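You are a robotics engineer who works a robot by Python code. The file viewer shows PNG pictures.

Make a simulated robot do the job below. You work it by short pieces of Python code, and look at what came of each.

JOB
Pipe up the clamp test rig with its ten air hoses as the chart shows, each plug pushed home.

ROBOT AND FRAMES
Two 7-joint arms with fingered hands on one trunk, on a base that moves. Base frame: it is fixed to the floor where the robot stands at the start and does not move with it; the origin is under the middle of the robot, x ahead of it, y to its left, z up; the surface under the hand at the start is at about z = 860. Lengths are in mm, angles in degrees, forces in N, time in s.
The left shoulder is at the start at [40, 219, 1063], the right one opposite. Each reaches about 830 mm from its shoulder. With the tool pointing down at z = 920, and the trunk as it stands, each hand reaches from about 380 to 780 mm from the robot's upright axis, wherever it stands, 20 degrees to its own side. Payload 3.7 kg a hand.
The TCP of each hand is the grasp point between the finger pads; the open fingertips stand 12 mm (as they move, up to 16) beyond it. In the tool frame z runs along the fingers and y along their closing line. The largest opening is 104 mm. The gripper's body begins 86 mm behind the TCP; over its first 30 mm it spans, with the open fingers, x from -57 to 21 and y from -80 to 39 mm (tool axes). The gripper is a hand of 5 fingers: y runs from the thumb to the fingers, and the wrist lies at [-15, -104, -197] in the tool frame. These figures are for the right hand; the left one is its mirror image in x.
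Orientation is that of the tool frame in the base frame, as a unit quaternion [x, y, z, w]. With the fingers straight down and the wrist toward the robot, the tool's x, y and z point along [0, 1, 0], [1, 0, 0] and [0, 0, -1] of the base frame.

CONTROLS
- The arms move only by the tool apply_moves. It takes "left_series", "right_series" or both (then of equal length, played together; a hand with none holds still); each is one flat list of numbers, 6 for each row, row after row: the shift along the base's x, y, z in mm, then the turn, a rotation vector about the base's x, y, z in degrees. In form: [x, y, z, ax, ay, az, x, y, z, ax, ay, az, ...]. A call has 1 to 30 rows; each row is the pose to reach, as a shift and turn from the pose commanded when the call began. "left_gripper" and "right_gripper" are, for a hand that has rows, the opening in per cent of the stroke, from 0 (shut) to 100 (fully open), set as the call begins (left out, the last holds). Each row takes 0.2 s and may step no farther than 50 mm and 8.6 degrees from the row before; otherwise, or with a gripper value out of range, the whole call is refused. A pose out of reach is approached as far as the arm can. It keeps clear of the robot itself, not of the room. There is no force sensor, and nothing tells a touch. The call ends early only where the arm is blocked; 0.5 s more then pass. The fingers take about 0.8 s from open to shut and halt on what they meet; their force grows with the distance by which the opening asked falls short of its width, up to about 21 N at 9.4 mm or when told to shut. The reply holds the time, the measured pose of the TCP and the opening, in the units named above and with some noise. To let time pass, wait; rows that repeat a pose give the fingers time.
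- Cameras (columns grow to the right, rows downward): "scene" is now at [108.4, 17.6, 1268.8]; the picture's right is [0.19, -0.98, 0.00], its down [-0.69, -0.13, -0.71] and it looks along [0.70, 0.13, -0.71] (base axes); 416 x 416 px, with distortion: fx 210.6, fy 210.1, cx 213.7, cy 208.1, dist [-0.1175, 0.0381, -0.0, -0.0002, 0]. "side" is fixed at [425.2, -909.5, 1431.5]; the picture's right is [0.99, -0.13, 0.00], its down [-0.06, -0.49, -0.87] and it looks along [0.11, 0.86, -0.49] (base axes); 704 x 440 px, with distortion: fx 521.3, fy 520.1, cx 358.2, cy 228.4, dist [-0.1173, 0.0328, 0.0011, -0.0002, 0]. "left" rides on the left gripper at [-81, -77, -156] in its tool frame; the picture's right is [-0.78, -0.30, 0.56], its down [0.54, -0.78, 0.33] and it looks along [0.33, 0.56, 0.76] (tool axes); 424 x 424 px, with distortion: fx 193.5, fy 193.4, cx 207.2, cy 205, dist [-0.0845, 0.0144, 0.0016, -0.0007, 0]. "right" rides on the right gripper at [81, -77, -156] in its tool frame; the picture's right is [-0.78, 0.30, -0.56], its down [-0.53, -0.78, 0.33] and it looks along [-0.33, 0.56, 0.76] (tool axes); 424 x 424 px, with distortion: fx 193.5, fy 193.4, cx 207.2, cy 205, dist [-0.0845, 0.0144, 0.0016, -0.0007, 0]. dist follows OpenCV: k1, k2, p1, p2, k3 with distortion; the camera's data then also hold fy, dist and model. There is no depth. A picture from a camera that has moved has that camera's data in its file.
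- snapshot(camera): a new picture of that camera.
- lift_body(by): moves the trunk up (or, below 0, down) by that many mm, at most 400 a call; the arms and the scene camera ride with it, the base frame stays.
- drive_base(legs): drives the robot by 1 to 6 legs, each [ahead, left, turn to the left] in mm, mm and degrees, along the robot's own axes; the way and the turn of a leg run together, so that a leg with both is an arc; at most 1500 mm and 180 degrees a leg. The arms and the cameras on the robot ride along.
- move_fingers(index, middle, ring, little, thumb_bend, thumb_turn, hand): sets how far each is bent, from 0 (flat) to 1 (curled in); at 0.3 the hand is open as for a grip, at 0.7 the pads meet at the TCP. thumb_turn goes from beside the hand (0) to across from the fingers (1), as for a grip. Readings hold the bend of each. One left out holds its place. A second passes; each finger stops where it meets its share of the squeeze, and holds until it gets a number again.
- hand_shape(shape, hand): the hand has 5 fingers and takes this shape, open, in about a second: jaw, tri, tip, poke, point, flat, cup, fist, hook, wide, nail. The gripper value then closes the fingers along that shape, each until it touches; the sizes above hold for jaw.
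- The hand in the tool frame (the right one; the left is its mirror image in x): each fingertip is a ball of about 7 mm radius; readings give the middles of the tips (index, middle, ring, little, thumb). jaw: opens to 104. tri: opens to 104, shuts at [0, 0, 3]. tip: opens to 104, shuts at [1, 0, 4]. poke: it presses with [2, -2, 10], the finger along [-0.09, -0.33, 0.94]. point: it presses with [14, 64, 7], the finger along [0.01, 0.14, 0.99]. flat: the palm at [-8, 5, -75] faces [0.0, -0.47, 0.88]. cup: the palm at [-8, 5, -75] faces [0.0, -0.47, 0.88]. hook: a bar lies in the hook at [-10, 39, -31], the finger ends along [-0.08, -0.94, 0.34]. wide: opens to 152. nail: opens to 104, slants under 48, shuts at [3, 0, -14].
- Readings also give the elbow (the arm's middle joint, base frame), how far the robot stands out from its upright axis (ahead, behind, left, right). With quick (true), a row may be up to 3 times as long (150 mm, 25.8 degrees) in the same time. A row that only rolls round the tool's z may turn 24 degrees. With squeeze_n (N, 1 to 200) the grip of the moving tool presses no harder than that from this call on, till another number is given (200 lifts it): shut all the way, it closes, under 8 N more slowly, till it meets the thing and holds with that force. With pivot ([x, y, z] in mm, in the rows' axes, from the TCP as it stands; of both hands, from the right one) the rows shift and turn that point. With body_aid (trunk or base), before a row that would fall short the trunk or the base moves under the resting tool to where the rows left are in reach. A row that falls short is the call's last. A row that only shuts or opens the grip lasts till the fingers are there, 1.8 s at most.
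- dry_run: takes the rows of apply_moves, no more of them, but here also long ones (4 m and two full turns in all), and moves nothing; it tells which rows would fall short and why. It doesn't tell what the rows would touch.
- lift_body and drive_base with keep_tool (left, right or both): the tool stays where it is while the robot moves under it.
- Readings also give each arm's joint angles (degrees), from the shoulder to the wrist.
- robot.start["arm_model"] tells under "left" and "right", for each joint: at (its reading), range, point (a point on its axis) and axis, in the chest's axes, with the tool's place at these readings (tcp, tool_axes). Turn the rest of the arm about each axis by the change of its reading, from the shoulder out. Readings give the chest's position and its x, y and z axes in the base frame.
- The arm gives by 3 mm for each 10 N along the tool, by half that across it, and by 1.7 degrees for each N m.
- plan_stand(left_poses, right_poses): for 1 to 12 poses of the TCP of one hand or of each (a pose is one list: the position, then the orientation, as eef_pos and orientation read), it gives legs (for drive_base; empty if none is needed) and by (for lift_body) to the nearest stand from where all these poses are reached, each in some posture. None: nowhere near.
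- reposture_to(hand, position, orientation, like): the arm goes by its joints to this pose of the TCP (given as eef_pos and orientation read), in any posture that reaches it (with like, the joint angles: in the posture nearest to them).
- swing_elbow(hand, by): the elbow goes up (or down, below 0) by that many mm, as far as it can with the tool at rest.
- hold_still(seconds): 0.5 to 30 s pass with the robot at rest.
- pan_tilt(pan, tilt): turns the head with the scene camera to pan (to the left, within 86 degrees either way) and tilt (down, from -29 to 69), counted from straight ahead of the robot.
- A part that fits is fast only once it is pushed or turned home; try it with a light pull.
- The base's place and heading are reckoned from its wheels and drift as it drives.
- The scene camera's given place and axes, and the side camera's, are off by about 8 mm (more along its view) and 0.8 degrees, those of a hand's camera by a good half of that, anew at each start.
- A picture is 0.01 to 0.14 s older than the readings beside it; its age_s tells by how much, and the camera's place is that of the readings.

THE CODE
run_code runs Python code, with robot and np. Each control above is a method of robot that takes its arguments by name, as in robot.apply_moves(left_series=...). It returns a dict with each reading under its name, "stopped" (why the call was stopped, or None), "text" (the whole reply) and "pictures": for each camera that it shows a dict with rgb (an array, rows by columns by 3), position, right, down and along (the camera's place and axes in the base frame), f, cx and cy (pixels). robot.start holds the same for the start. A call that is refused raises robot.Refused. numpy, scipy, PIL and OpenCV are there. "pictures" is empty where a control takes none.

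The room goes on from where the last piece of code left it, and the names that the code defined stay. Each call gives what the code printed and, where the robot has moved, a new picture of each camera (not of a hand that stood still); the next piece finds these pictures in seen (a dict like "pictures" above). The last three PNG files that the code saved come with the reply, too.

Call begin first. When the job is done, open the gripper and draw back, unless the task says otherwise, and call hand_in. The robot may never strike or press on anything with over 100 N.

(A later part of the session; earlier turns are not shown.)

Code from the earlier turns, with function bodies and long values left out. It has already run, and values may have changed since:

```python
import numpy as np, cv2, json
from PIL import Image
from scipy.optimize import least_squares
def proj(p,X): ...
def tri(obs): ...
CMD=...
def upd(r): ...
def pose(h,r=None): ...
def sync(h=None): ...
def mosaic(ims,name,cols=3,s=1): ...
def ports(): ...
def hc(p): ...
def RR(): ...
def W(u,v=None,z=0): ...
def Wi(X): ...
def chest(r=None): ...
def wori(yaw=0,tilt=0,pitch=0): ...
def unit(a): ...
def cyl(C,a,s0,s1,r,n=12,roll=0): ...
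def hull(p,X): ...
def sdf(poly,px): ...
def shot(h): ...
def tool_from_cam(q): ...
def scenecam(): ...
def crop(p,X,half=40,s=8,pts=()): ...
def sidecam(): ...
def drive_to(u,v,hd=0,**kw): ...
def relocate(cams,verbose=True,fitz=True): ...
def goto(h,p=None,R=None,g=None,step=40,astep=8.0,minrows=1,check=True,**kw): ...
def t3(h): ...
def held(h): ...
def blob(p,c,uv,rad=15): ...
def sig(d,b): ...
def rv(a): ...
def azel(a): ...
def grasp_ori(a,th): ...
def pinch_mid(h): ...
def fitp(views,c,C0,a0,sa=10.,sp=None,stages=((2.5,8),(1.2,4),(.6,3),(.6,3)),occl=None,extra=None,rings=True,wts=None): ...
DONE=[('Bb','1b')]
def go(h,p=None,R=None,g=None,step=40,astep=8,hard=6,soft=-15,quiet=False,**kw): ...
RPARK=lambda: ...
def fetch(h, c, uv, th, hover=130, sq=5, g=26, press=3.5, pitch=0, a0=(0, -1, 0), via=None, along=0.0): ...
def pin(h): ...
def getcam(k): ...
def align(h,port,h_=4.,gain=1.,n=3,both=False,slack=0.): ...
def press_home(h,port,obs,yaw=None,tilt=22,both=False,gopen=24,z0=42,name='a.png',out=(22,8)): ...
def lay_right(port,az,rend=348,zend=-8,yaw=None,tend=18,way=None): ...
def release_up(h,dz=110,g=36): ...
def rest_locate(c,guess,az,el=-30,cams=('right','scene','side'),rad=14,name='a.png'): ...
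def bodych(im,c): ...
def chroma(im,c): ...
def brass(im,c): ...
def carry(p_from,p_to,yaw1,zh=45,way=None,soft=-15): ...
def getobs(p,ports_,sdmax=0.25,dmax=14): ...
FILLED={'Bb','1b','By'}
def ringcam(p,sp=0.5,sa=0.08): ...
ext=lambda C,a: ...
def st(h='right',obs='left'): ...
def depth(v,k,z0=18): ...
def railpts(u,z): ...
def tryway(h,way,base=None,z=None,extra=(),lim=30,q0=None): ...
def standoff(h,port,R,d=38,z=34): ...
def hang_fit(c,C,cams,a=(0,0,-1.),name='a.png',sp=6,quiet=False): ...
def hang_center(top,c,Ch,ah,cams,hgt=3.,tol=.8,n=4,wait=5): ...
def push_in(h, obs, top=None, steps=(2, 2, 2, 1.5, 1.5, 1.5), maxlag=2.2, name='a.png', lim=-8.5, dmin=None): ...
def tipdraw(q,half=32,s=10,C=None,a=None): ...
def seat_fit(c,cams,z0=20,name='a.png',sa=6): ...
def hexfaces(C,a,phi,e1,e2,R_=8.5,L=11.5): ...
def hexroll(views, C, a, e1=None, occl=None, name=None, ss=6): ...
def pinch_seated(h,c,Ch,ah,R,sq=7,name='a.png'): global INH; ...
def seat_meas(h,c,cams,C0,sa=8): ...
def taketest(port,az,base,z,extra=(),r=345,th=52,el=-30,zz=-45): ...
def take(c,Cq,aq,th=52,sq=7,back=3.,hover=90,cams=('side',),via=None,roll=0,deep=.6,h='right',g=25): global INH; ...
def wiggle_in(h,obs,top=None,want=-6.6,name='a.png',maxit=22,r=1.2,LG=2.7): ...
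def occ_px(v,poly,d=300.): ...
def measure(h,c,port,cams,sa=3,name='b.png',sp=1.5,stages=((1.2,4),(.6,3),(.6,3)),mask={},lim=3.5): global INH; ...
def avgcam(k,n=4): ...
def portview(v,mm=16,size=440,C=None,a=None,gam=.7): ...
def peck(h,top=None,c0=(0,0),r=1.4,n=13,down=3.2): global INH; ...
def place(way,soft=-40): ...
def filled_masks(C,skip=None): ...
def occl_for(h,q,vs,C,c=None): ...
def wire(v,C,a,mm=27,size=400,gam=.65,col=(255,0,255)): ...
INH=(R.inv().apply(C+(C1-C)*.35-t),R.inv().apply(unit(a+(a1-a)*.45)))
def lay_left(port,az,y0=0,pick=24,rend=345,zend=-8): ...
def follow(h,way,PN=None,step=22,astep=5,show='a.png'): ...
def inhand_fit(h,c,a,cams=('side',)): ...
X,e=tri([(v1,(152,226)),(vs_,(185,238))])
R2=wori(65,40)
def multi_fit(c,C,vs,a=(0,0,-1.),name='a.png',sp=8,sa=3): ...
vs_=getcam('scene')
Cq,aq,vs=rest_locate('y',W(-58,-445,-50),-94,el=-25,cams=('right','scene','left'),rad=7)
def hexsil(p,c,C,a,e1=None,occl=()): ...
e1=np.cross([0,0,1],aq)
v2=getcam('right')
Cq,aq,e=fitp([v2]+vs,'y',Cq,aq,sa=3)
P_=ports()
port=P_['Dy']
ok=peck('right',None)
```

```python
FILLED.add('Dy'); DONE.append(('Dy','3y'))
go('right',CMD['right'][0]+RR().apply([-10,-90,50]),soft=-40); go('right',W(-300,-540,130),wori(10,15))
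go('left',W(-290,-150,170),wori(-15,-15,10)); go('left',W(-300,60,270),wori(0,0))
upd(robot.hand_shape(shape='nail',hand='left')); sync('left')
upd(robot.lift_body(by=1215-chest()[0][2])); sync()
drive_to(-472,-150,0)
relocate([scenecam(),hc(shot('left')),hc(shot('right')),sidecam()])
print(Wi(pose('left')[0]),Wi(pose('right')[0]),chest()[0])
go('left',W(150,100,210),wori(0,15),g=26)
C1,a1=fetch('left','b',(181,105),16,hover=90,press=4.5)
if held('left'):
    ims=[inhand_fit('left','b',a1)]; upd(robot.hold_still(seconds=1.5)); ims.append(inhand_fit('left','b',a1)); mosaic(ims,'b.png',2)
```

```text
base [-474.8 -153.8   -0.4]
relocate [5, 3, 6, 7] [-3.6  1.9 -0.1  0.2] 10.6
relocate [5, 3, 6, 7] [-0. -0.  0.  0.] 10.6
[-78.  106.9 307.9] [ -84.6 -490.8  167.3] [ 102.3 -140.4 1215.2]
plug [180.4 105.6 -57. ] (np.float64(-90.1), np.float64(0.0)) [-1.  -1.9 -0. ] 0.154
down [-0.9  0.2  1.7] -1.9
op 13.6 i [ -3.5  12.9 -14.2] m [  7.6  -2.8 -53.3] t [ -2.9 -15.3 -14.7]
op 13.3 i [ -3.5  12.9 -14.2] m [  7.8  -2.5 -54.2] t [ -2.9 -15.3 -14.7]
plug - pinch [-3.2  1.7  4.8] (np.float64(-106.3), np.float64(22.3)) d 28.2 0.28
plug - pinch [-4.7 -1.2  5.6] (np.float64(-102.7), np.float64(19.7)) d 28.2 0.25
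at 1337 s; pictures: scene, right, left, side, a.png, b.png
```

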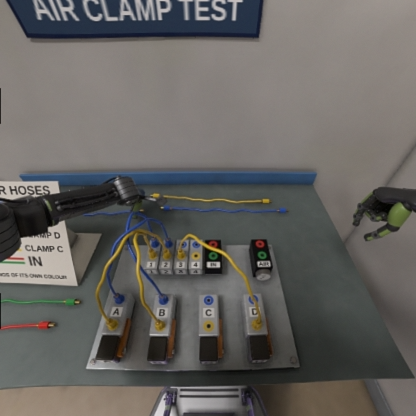

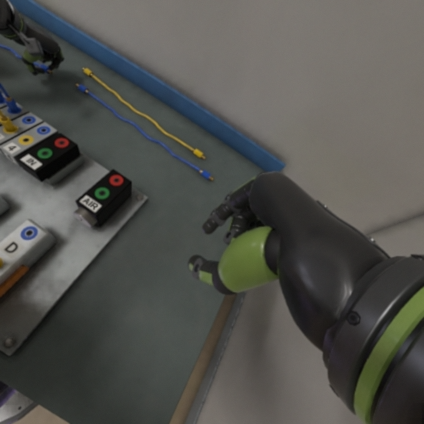

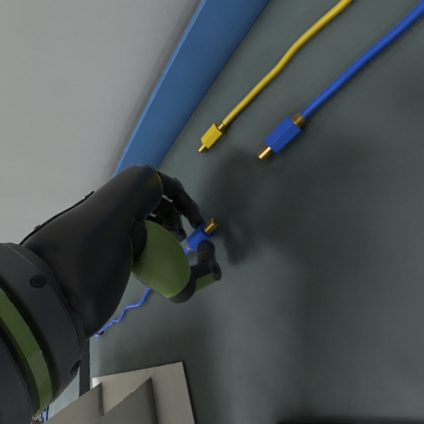

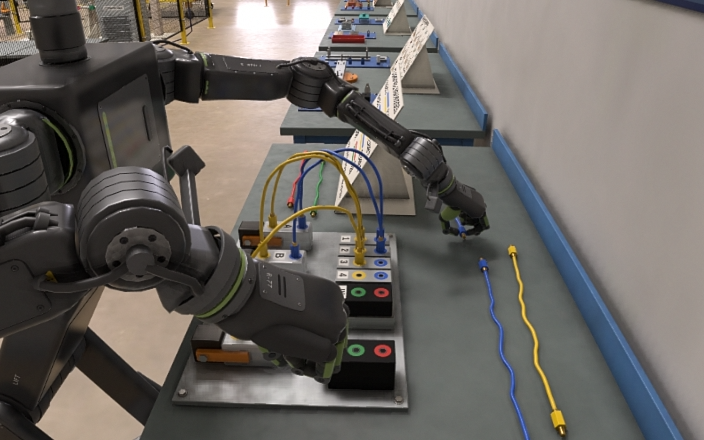

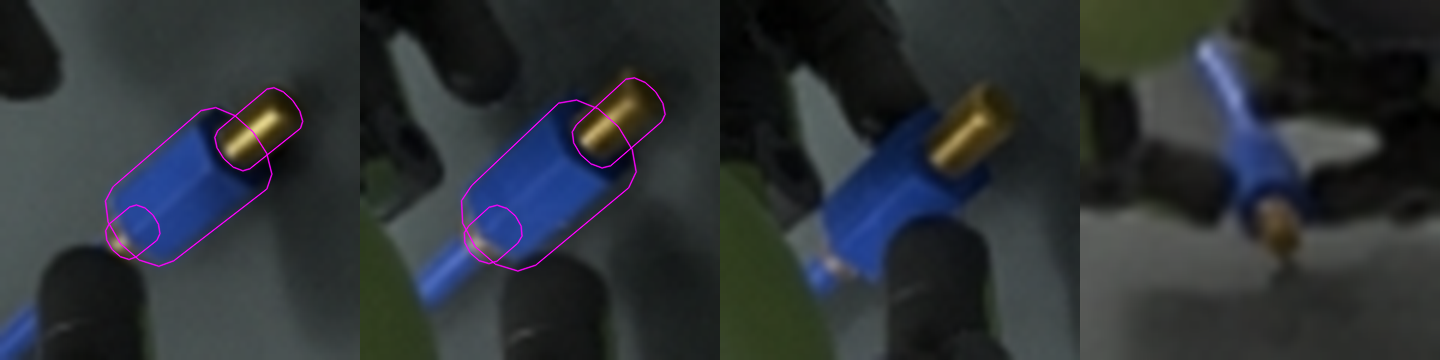

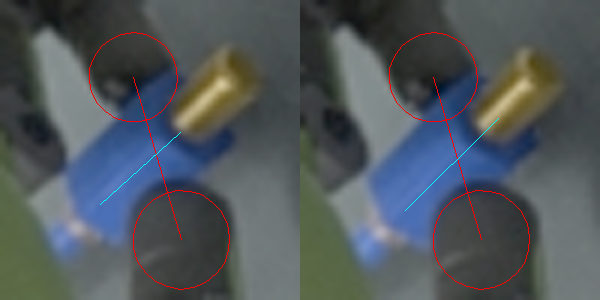

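```python
follow('left',[(181,97,-15,0,9),(181,87,20,0,1),(181,78,100,0,-14),(181,65,200,0,-30),(178,50,300,0,-48),(172,35,385,0,-62)],show='c.png',step=12,astep=3)
upd(robot.hold_still(seconds=1))
follow('left',[(168,20,415,0,-66),(150,-40,470,0,-70),(100,-90,520,0,-72)],step=11,show=None,astep=3)
P_=ports(); port=P_['3b']; COL='b'
follow('left',[(10,-95,510,0,-72)],step=8,show=None)
R2=wori(68,35); go('right',W(40,-330,190),wori(40,25),g=28); go('right',standoff('right',port,R2,110,70),R2)
upd(robot.hold_still(seconds=12)); print(t3('left'))
G0=port+RR().apply([10,-13,72])
v2=getcam('right'); vs_=getcam('scene')
X,e=tri([(v,blob(v,'b',proj(v,G0)[0],r_)) for v,r_ in((v2,16),(vs_,7))]); print(Wi(X),e)
Ch,ah=multi_fit('b',X,[v2,vs_])
```

```text
28.2 28.2 28.2 28.2 28.2 28.2 
28.2 28.2 28.2 
28.2 
Traceback (most recent call last):
  File "code183", line 6, in <module>
    R2=wori(68,35); go('right',W(40,-330,190),wori(40,25),g=28); go('right',standoff('right',port,R2,110,70),R2)
                                                                 ~~^^^^^^^^^^^^^^^^^^^^^^^^^^^^^^^^^^^^^^^^^^^^^
  File "code70", line 14, in go
    r=goto(h,p,R,g=g,step=step,astep=astep,**kw)
  File "code35", line 7, in goto
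    if 'every row' not in t: raise Short(t.split(h+' fingertips')[0])
                             ^^^^^^^^^^^^^^^^^^^^^^^^^^^^^^^^^^^^^^^^
Short: right hand would fall short: row 1 (row 1: the arm is stretched; short by 16.0 mm and 2.0 degrees; no clear posture reaches the last pose from here; it does with the base 100.0 mm ahead and 0.0 to the left; it does with the tool turned by [21.0, -12.0, -17.0] degrees about the base axes; with body_aid the robot looks for a place from which the rows are in reach)
at 1364 s; pictures: scene, right, left, side, c.png
```

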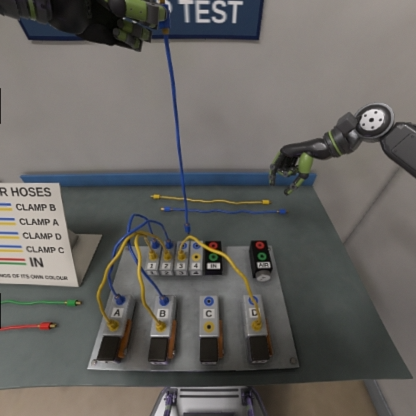

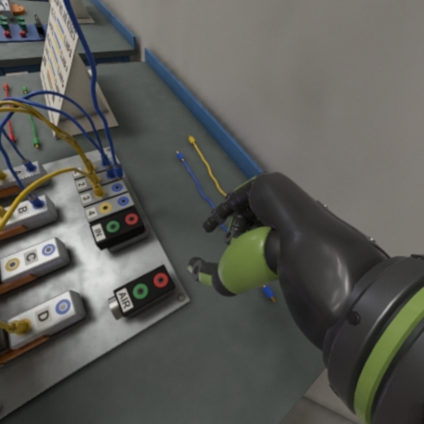

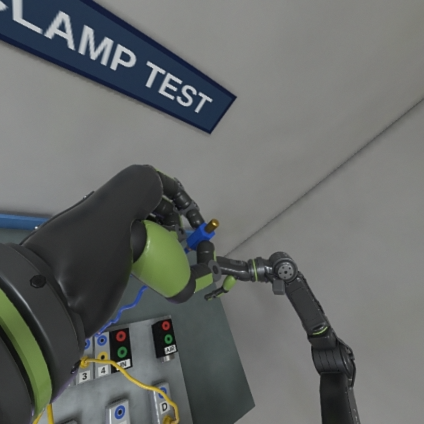

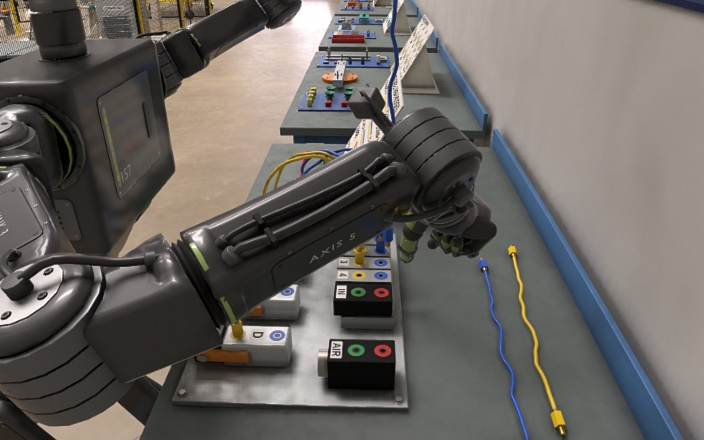

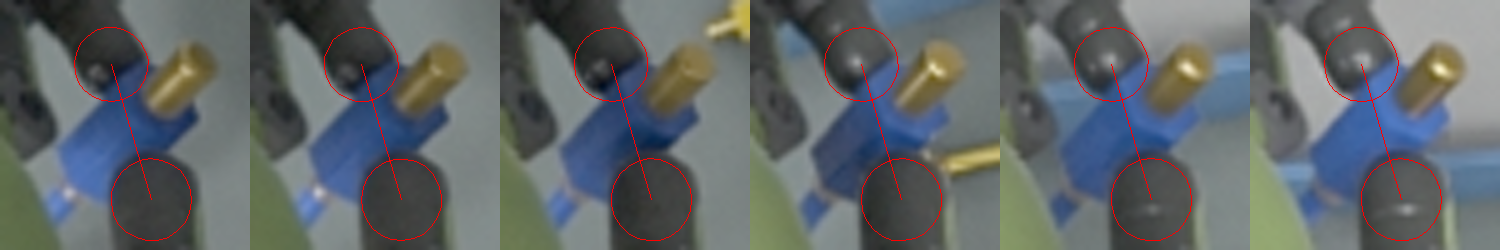

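```python
follow('left',[(42,-105,500,0,-72)],step=4,show=None)
G0=W(42,-103,62)
R1=wori(20,30); go('right',standoff('right',G0,R1,70,0),R1,g=28)
upd(robot.hold_still(seconds=12)); v1=getcam('right')
R2=wori(52,30); go('right',standoff('right',G0,R2,45,0),R2,step=20); upd(robot.hold_still(seconds=1))
v2=getcam('right'); vs_=getcam('scene')
X,e=tri([(v,blob(v,'b',proj(v,G0)[0],r_)) for v,r_ in((v1,14),(v2,14),(vs_,6))]); print(Wi(X),e)
Ch,ah=multi_fit('b',X,[v1,v2,vs_])
for v in(v1,v2): hexsil(v,'b',Ch,ah)
ph=hexroll([v1,v2],Ch,ah,name='b.png')
```

```text
28.2 
[  38.6 -110.3   56.6] [1.5 1.2 2.6]
tip-port [ 39.1 -28.9  38.9] lean [0.6 1.7] 0.15 [6, 5, 5]
outline: flat at -25.0 ratio 3.58 [1.3, 1.0, 1.2, 1.6, 2.2, 2.9, 3.3, 3.6, 3.5, 3.1, 2.6, 1.9]
outline: flat at -25.0 ratio 2.0 [1.1, 1.0, 1.0, 1.1, 1.4, 1.6, 1.8, 2.0, 1.9, 1.7, 1.5, 1.3]
flat at -24.0 [(-24.0, 15.5), (-21.0, 21.6)]
at 1384 s; pictures: scene, right, left, side, a.png, b.png
```

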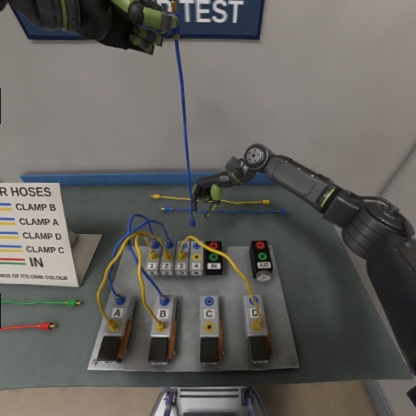

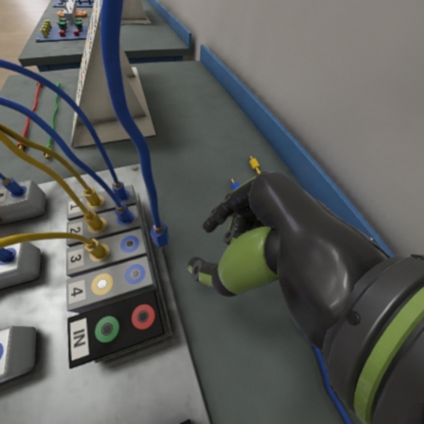

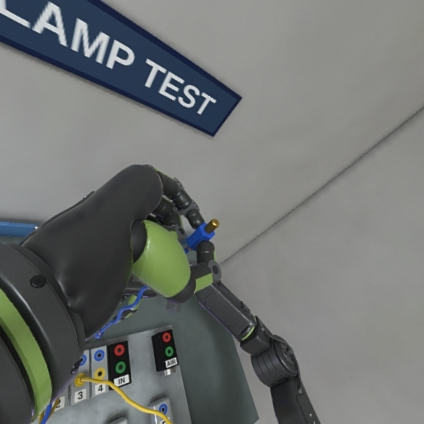

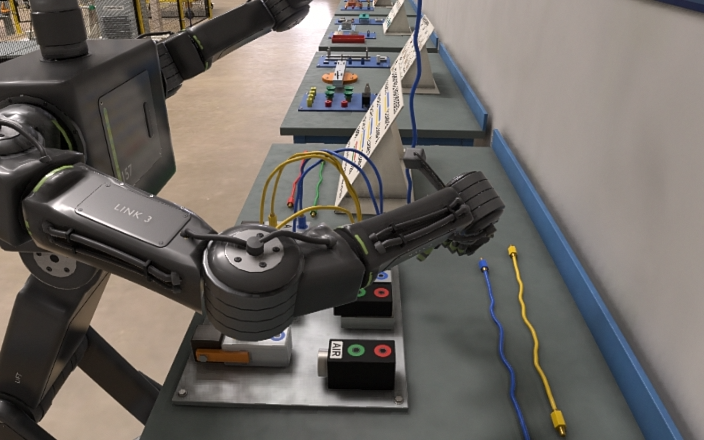

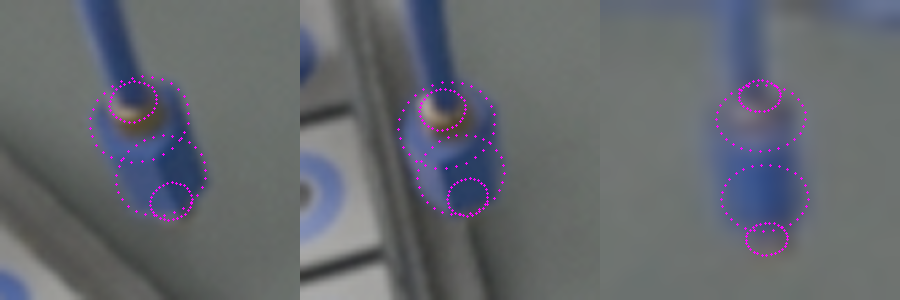

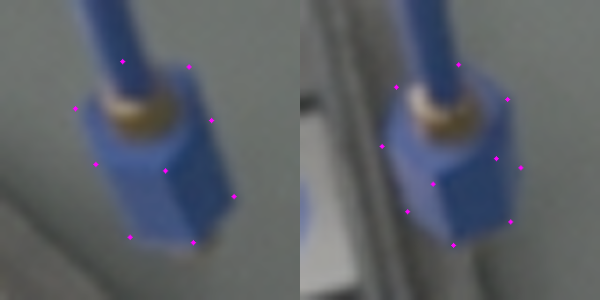

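```python
RRt=wori(40,28)
go('right',standoff('right',Ch,RRt,36,8),RRt,step=20); upd(robot.hold_still(seconds=.5))
v3=getcam('right'); Ch,ah=multi_fit('b',Ch,[v3,v1,v2,getcam('scene')],sp=3,name=None)
pinch_seated('right','b',Ch,ah,RRt,sq=8,name='a.png')
INH[0][1]=pinch_mid('right')[1]
print(align('right',port,36,.8,both=True,n=1)); print(align('right',port,12,0,both=True)); INH0=(INH[0].copy(),INH[1].copy())
q=getcam('right'); t,R=tool_from_cam(q); C=t+R.apply(INH[0]); a=R.apply(INH[1])
mosaic([wire(v,C,a,size=330) for v in(q,getcam('scene'),getcam('side'))],'b.png',3); print(rv(C+24*a-port),q.get('fit',[0])[0])
```

```text
tip-port [ 39.3 -29.7  40.8] lean [0.9 1.7] 0.162 [5, 6, 5, 5]
resid [0.1 0.3 0.2]
op 13.0 i [ 0.6 13.1  4.2] m [ -9.1  -2.3 -57.9] t [  0.2 -12.    1.8]
tips [ 49.  -22.5  66.4] [ 30.8 -39.8  68.5] d 25.2
[ 1.4  0.7 -1.1]
[-0.2 -0.1  0.1]
[ 0.2  0.1 11.9] 3
at 1393 s; pictures: scene, right, left, side, a.png, b.png
```

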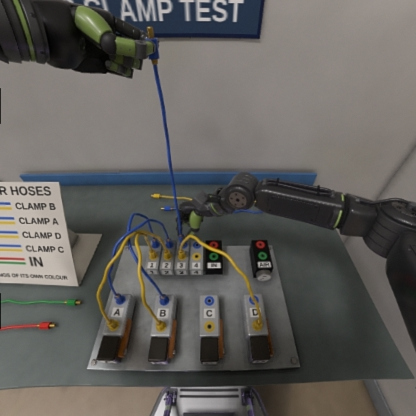

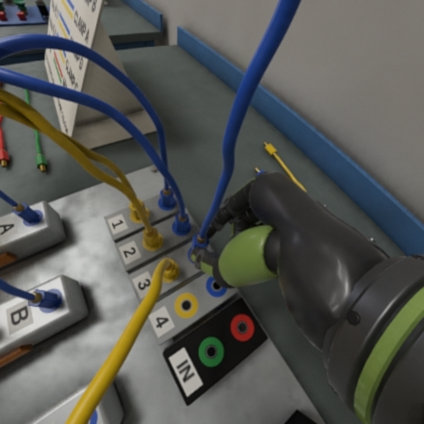

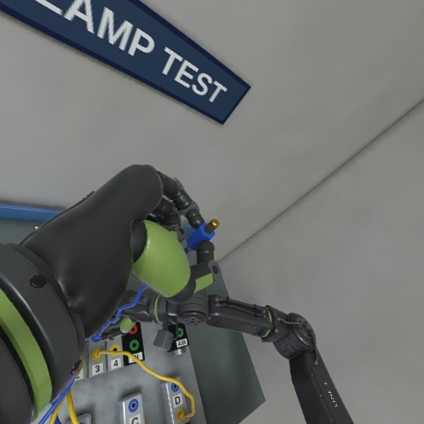

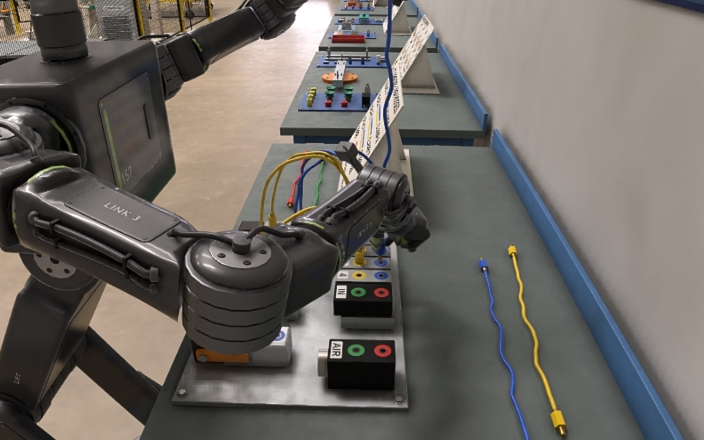

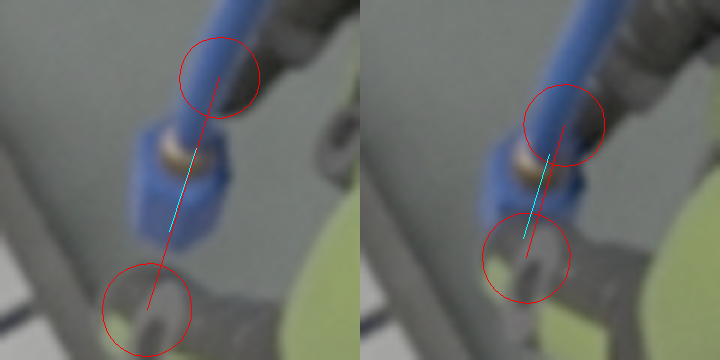

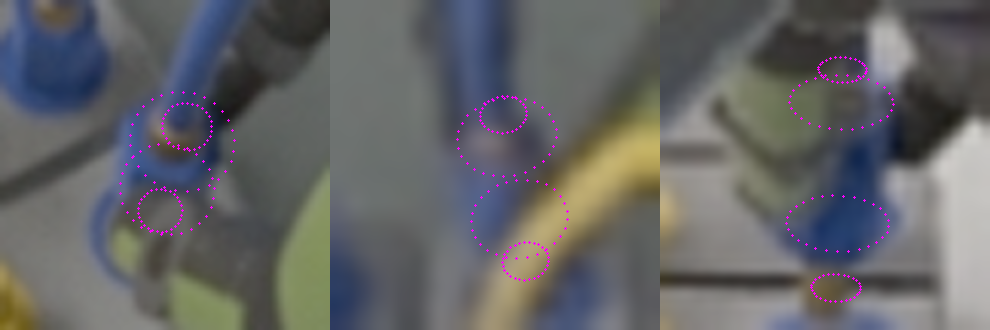

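```python
Rm=pose('right')[1]; INH=(INH[0]+Rm.inv().apply(RR().apply([-1.1,1.3,-1.6])),INH[1])
measure('right','b',port,('right','side'),sa=1.2,sp=.8,name='c.png',lim=2.)
print(align('right',port,3,0,both=True,slack=.5))
ok=peck('right','left')
if ok:
    res=wiggle_in('right',('side',),top='left',name='b.png'); print(res)
    if res[0]<-5.6 and res[2]>22: press_home('right',port,'side',yaw=42,tilt=26,both=True,gopen=23)
print(t3('left'))
```

```text
meas tip-port [-1.7  1.2 10.1] lean [ 0.3 -0.4] moved [-0.7  0.2 -0. ] was tip [-1.   1.4 10.1] e 0.196 [3, 6]
[-0.3 -0.1  0.3]
peck IN [0.3 0.2]->[ 0.9  1.2 -1.5] d25
in: [ 0.9  0.3 -3.4] l0.0 d24.9 | [ 0.4  0.4 -4.4] l1.1 d24.9 | [ 0.7  0.3 -5. ] l2.1 d24.6 | [ 0.1 -0.4 -5.4] l2.3 d24.6 | [-0.4  0.8 -5.7] l2.4 d24.6 | [-0.1  0.2 -6. ] l2.4 d24.6 | [ 0.2 -0.3 -6. ] l2.6 d24.6 | [ 0.2 -0.3 -6.1] l2.7 d24.6 | [ 0.3  0.8 -6.7] l2.1 d24.2
(-6.7, 2.1, 24.2)
press [(42.7, 3.8), (41.9, 6.0), (40.9, 8.0), (37.5, 6.6), (36.7, 7.8), (36.3, 9.4), (36.5, 11.6), (36.2, 13.3)] op 0.0 i [2.  5.2 3.6] m [ -8.6  -3.  -55. ] t [  1.6 -10.3   4.5]
op 10.7 i [ -2.8  11.2 -13.9] m [  7.6  -2.9 -52.9] t [ -2.9 -15.3 -14.7]
at 1416 s; pictures: scene, right, left, side, c.png, b.png, a.png
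```

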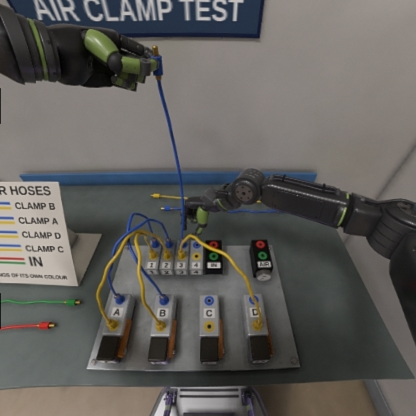

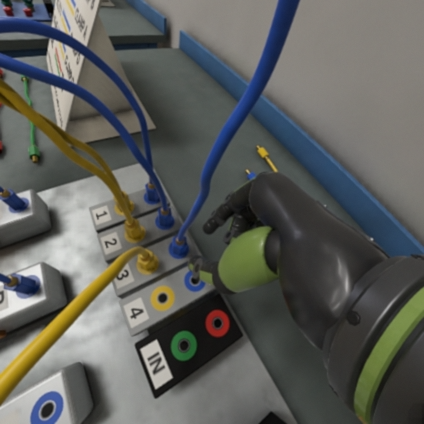

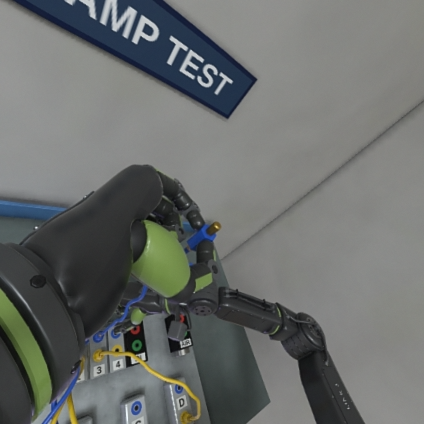

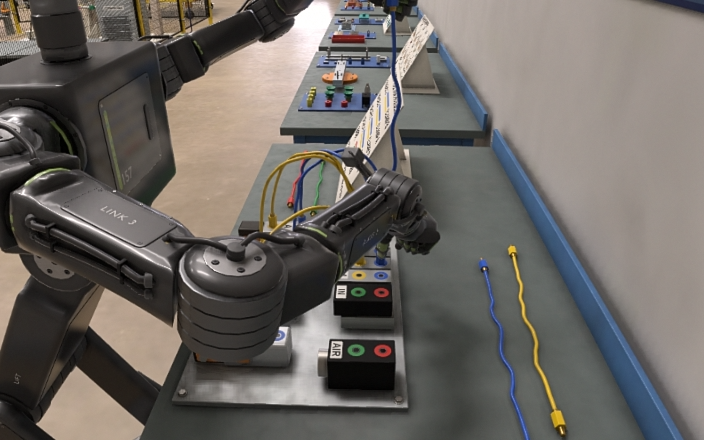

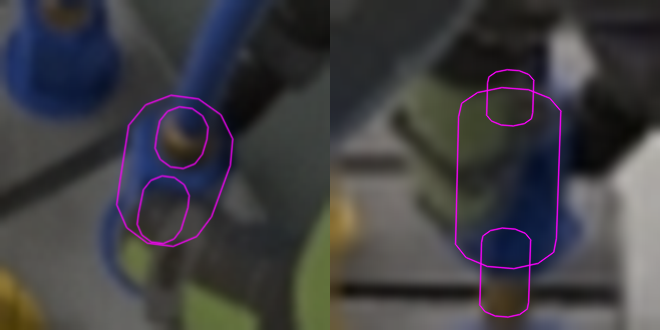

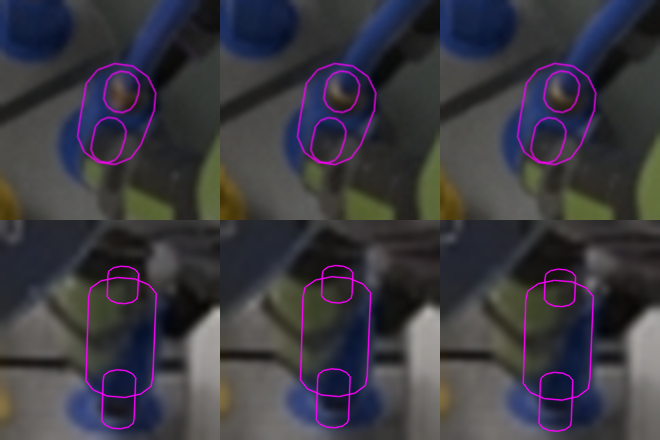

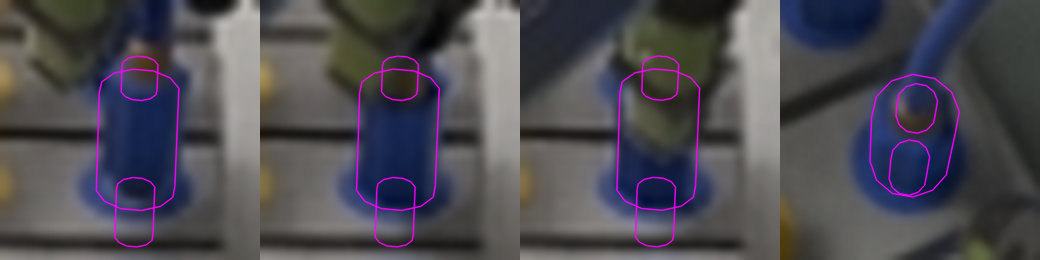

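```python
FILLED.add('3b')
go('right',CMD['right'][0]+RR().apply([50,-60,40]),soft=-40); go('right',W(-20,-400,140),wori(20,20)); go('right',W(-175,-490,120),wori(10,15))
way=lay_left(port,-92,pick=16)
follow('left',way[:1],show=None,step=14,astep=3)
drive_to(-490,-255,-20,keep_tool='left'); print(t3('left'),Wi(pin('left')),chest()[0],Wi(pose('right')[0]))
relocate([scenecam(),hc(shot('right')),sidecam()])
follow('left',way[1:],step=16,astep=3,show=None)
release_up('left',dz=130)
go('left',W(-100,-270,270),wori(-25,0))
upd(robot.hand_shape(shape='tip',hand='left')); goto('left',g=15,minrows=2)
drive_to(-660,-200,0); print(Wi(pose('left')[0]),Wi(pose('right')[0]))
upd(robot.lift_body(by=1185-chest()[0][2])); sync()
relocate([scenecam(),hc(shot('right')),hc(shot('left')),sidecam()])
go('right',W(-170,-490,130),wori(0,-5),g=25); go('right',W(-15,-480,50),wori(-2,-15))
vr=getcam('right'); vl=getcam('left'); vs_=getcam('scene')
mosaic([crop(v,W(-13,-432,-50),35,5,[W(-13,-432,-50)]) for v in (vr,vs_,vl)],'b.png',3)
```

```text
26.5 
base [-486.1 -250.5  -20.2]
op 10.6 i [ -2.9  12.5 -13.8] m [  7.6  -2.9 -52.9] t [ -4.2 -14.7 -14.4] [  -7.  -149.7  422.1] [  68.2 -239.1 1214.3] [-324.2 -669.3  120.3]
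relocate [6, 0, 9] [-0.4  0.   0.2  0. ] 4.8
relocate [6, 0, 9] [ 0. -0. -0.  0.] 4.9
27.2 28.0 26.0 26.0 26.0 26.0 26.0 
base [-663.5 -198.4    0.2]
[-288.8  -81.3  269.1] [-362.4 -534.6  120.3]
relocate [4, 1, 4, 6] [0.5 1.2 0.1 0. ] 6.0
relocate [4, 1, 4, 6] [-0.  0.  0.  0.] 6.0
at 1457 s; pictures: scene, right, left, side, b.png
```

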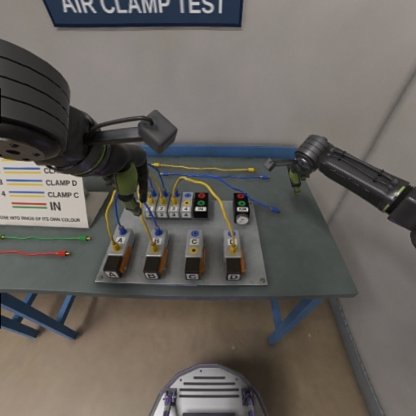

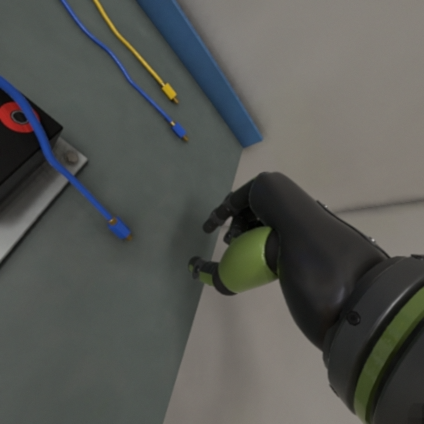

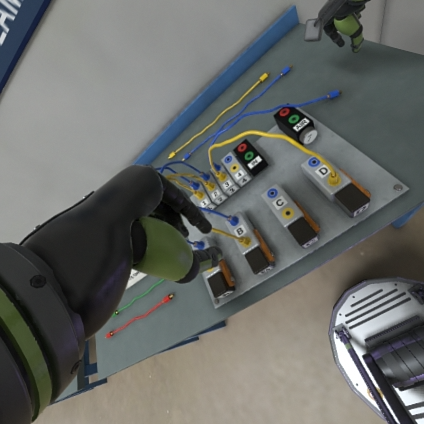

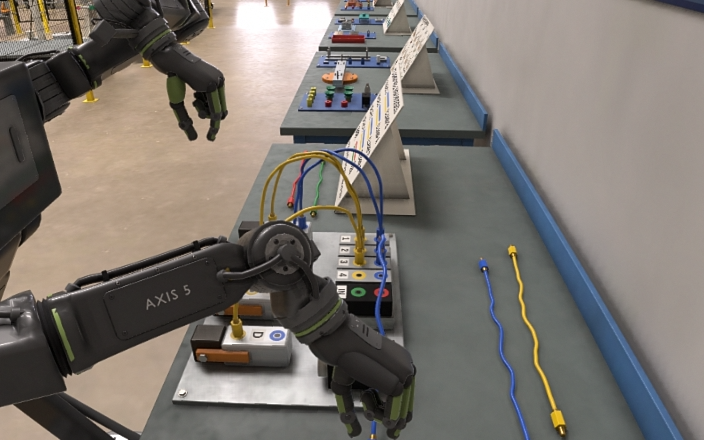

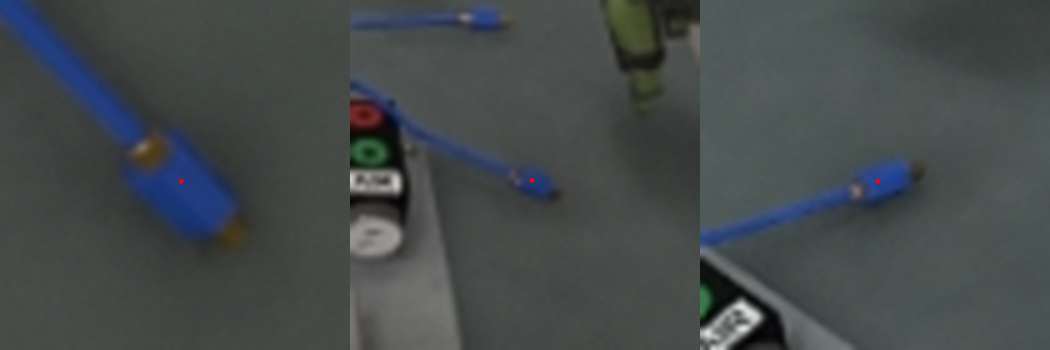

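```python
Cq,aq,vs=rest_locate('b',W(-13,-434,-51),-93,el=-25,cams=('right','scene','left'),rad=5,name=None)
def close_look(c,Cq,aq,vs):
    R=grasp_ori(aq,58); go('right',Cq+[0,0,35]+R.apply([0,0,-10]),R,step=25,soft=-30)
    v2=getcam('right'); Cq,aq,e=fitp([v2]+vs,c,Cq,aq,sa=3); print(Wi(Cq),azel(aq),round(e,3)); e1=np.cross([0,0,1],aq)
    hexsil(v2,c,Cq,aq,e1); f=hexroll([v2],Cq,aq,e1=e1,name='b.png'); mosaic([wire(v,Cq,aq,size=260) for v in [v2]+vs],'a.png',4)
    return Cq,aq,[v2]+vs,f
Cq,aq,vs,f=close_look('b',Cq,aq,vs)
```

```text
rest [ -14.  -434.7  -51.6] (np.float64(-87.7), np.float64(-32.9)) [0.8 1.  1.3] 0.142
[ -13.8 -434.9  -52.4] (np.float64(-88.2), np.float64(-31.8)) 0.15
outline: flat at 15.0 ratio 1.64 [1.3, 1.4, 1.6, 1.6, 1.6, 1.5, 1.4, 1.3, 1.1, 1.0, 1.0, 1.1]
flat at 18.0 [(18.0, 10.0)]
at 1459 s; pictures: scene, right, side, b.png, a.png
```

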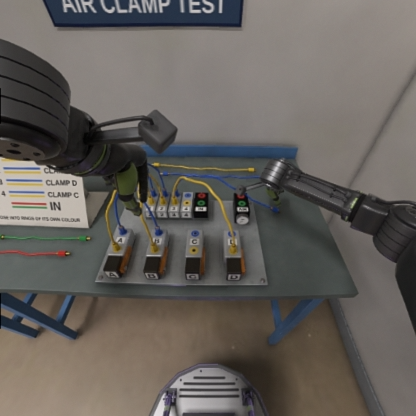

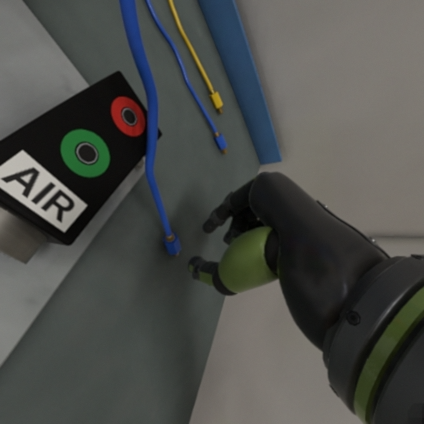

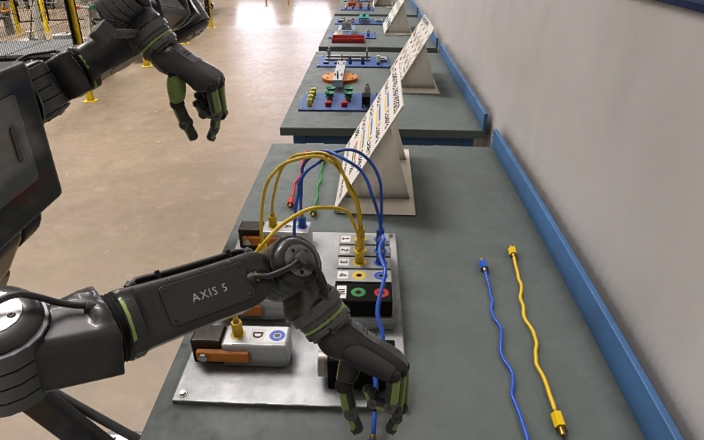

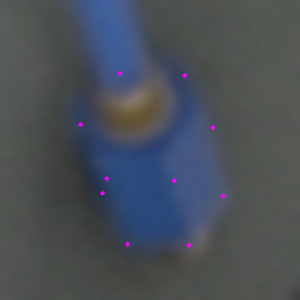

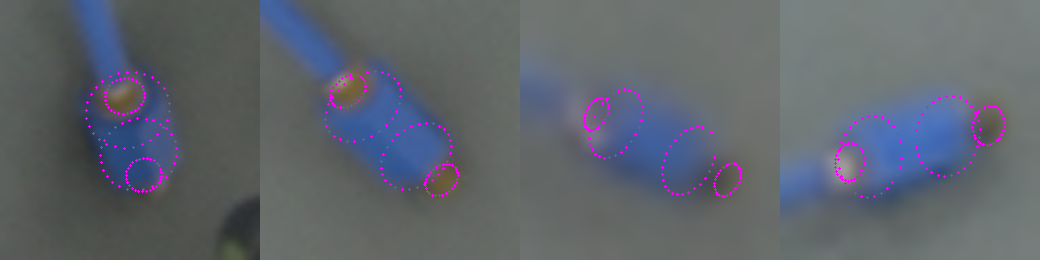

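```python
def ontable(c,Cq,aq,vs,zt=-64.6):
    ext=lambda C,a:np.r_[(Wi(C)[2]+24*a[2]-3.6*np.sqrt(1-a[2]**2)-zt)/.15]
    C,a,e=fitp(vs,c,Cq,aq,sa=5,extra=ext,stages=((1.2,4),(.6,3),(.6,3))); print('on table',Wi(C),azel(a),round(e,3)); return C,a
Cq,aq=ontable('b',Cq,aq,vs); COL='b'
take('b',Cq,aq,th=52,cams=tuple(vs),roll=17,g=23,back=3.5,hover=0,sq=8)
P_=ports(); port=P_['Db']
if held('right'):
    ims=carry(P_['3b'],port,-2,soft=-40,way=[(.12,0,20,.15,0),(.4,.2,60,.4,.25),(.65,.5,70,.65,.55),(.88,.85,58,.88,.9),(1,1,38,1,1)])
    go('left',W(-260,-160,200),wori(-15,-15,15)); go('left',W(-215,-135,110),wori(-15,-15,22))
    print(align('right',port,12,0)); INH0=(INH[0].copy(),INH[1].copy())
    measure('right','b',port,('left','right'),sa=3,sp=1.5)
    q=getcam('right'); t,R=tool_from_cam(q); C=t+R.apply(INH[0]); a=R.apply(INH[1])
    mosaic([wire(v,C,a,size=300) for v in(q,getcam('left'),getcam('scene'),getcam('side'))],'b.png',4)
```

```text
on table [ -14.1 -434.3  -51.7] (np.float64(-88.4), np.float64(-31.0)) 0.21
refit [ 0.2 -0.1 -0.6] (np.float64(-88.7), np.float64(-31.0)) 0.154 1
resid (tool) [0.9 1.  0.5]
op 11.2 i [ 1.3 12.8  5. ] m [ -7.8  -2.7 -58.2] t [ -0.3 -12.6   3.4]
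op 10.5 i [ 1.3 12.8  5. ] m [ -7.5  -1.6 -58.3] t [ -0.3 -12.6   3.4]
INH (array([-1.4,  0.1,  5.8]), array([-0.6, -0. ,  0.8]))
25.5 25.5 25.5 25.5 24.9 [ 0.6  0.4 -0.7]
meas tip-port [-1.  -1.7 14.5] lean [-3.2 -2.6] moved [ 0.9 -0.2  1.7] was tip [-0.6 -0.5 12.7] e 0.19 [2, 4]
at 1478 s; pictures: scene, right, left, side, a.png, b.png
```

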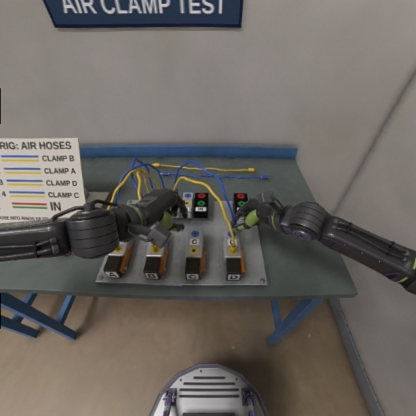

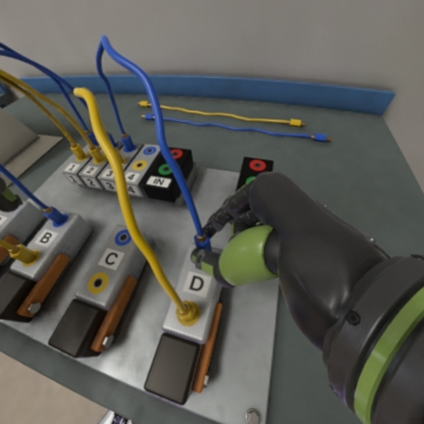

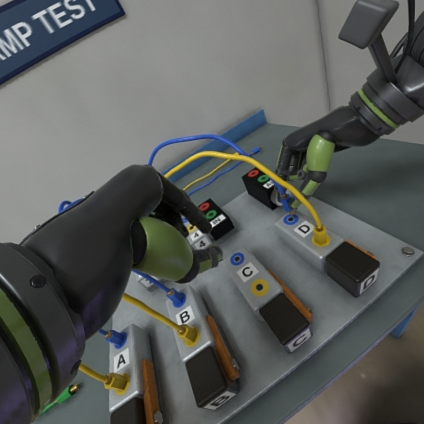

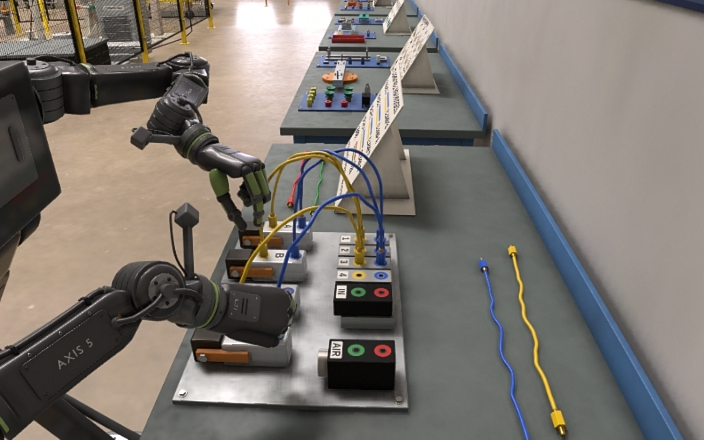

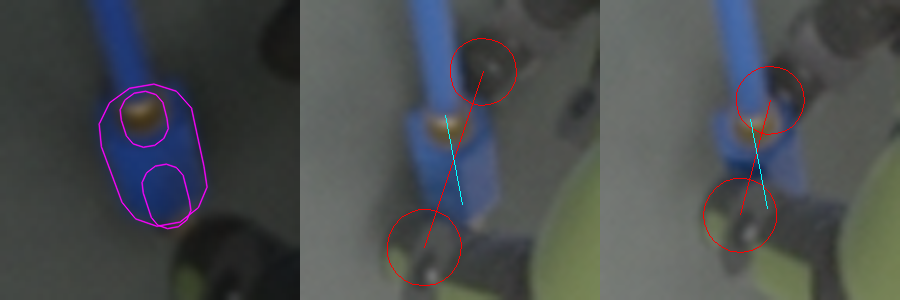

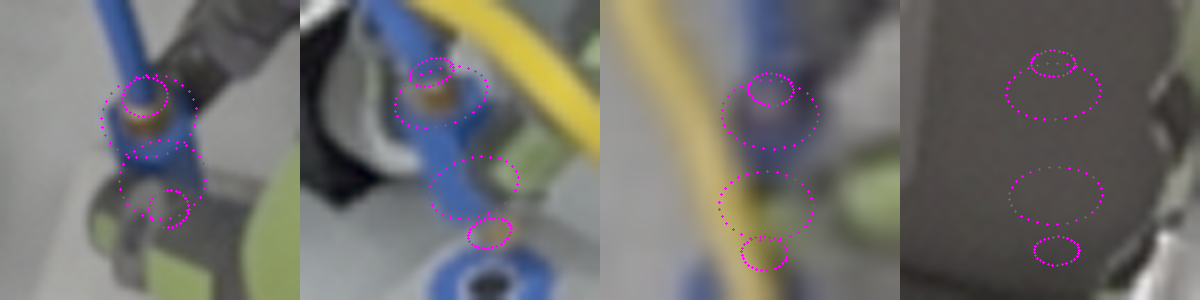

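```python
INH=((INH[0]+INH0[0])/2,unit(INH[1]*.6+INH0[1]*.4))
print(align('right',port,3,.8))
Image.fromarray(portview(getcam('left'),size=300)).save('c.png')
ok=peck('right',None)
if ok:
    res=wiggle_in('right',('left',),name='b.png'); print(res)
    if res[0]<-5.6 and res[2]>22: press_home('right',port,'left',yaw=0,tilt=26,gopen=23)
```

```text
[0.6 0.6 0.2]
peck IN [0.5 0. ]->[ 1.2  1.6 -0.6] d23 | [-0.4  1.3]->[ 0.5  1.7 -1.5] d24
in: [ 0.2  0.6 -2.5] l1.0 d25.7 | [ 0.4  0.5 -3.5] l1.8 d25.7 | [-0.3 -0.6 -5.4] l0.8 d25.7 | [ 0.1  0.2 -6.2] l1.9 d24.9 | [ 0.3 -0.2 -6.9] l2.0 d23.4
(-6.9, 2.0, 23.4)
press [(43.5, 4.2), (42.5, 6.2), (41.2, 7.9), (37.6, 6.3), (37.0, 7.7), (36.7, 9.3), (36.3, 11.0), (36.1, 12.8)] op 0.0 i [0.8 7.1 4.6] m [ -9.7  -3.2 -54.8] t [ 0.  -9.8  4.5]
at 1502 s; pictures: scene, right, side, c.png, b.png, a.png
```

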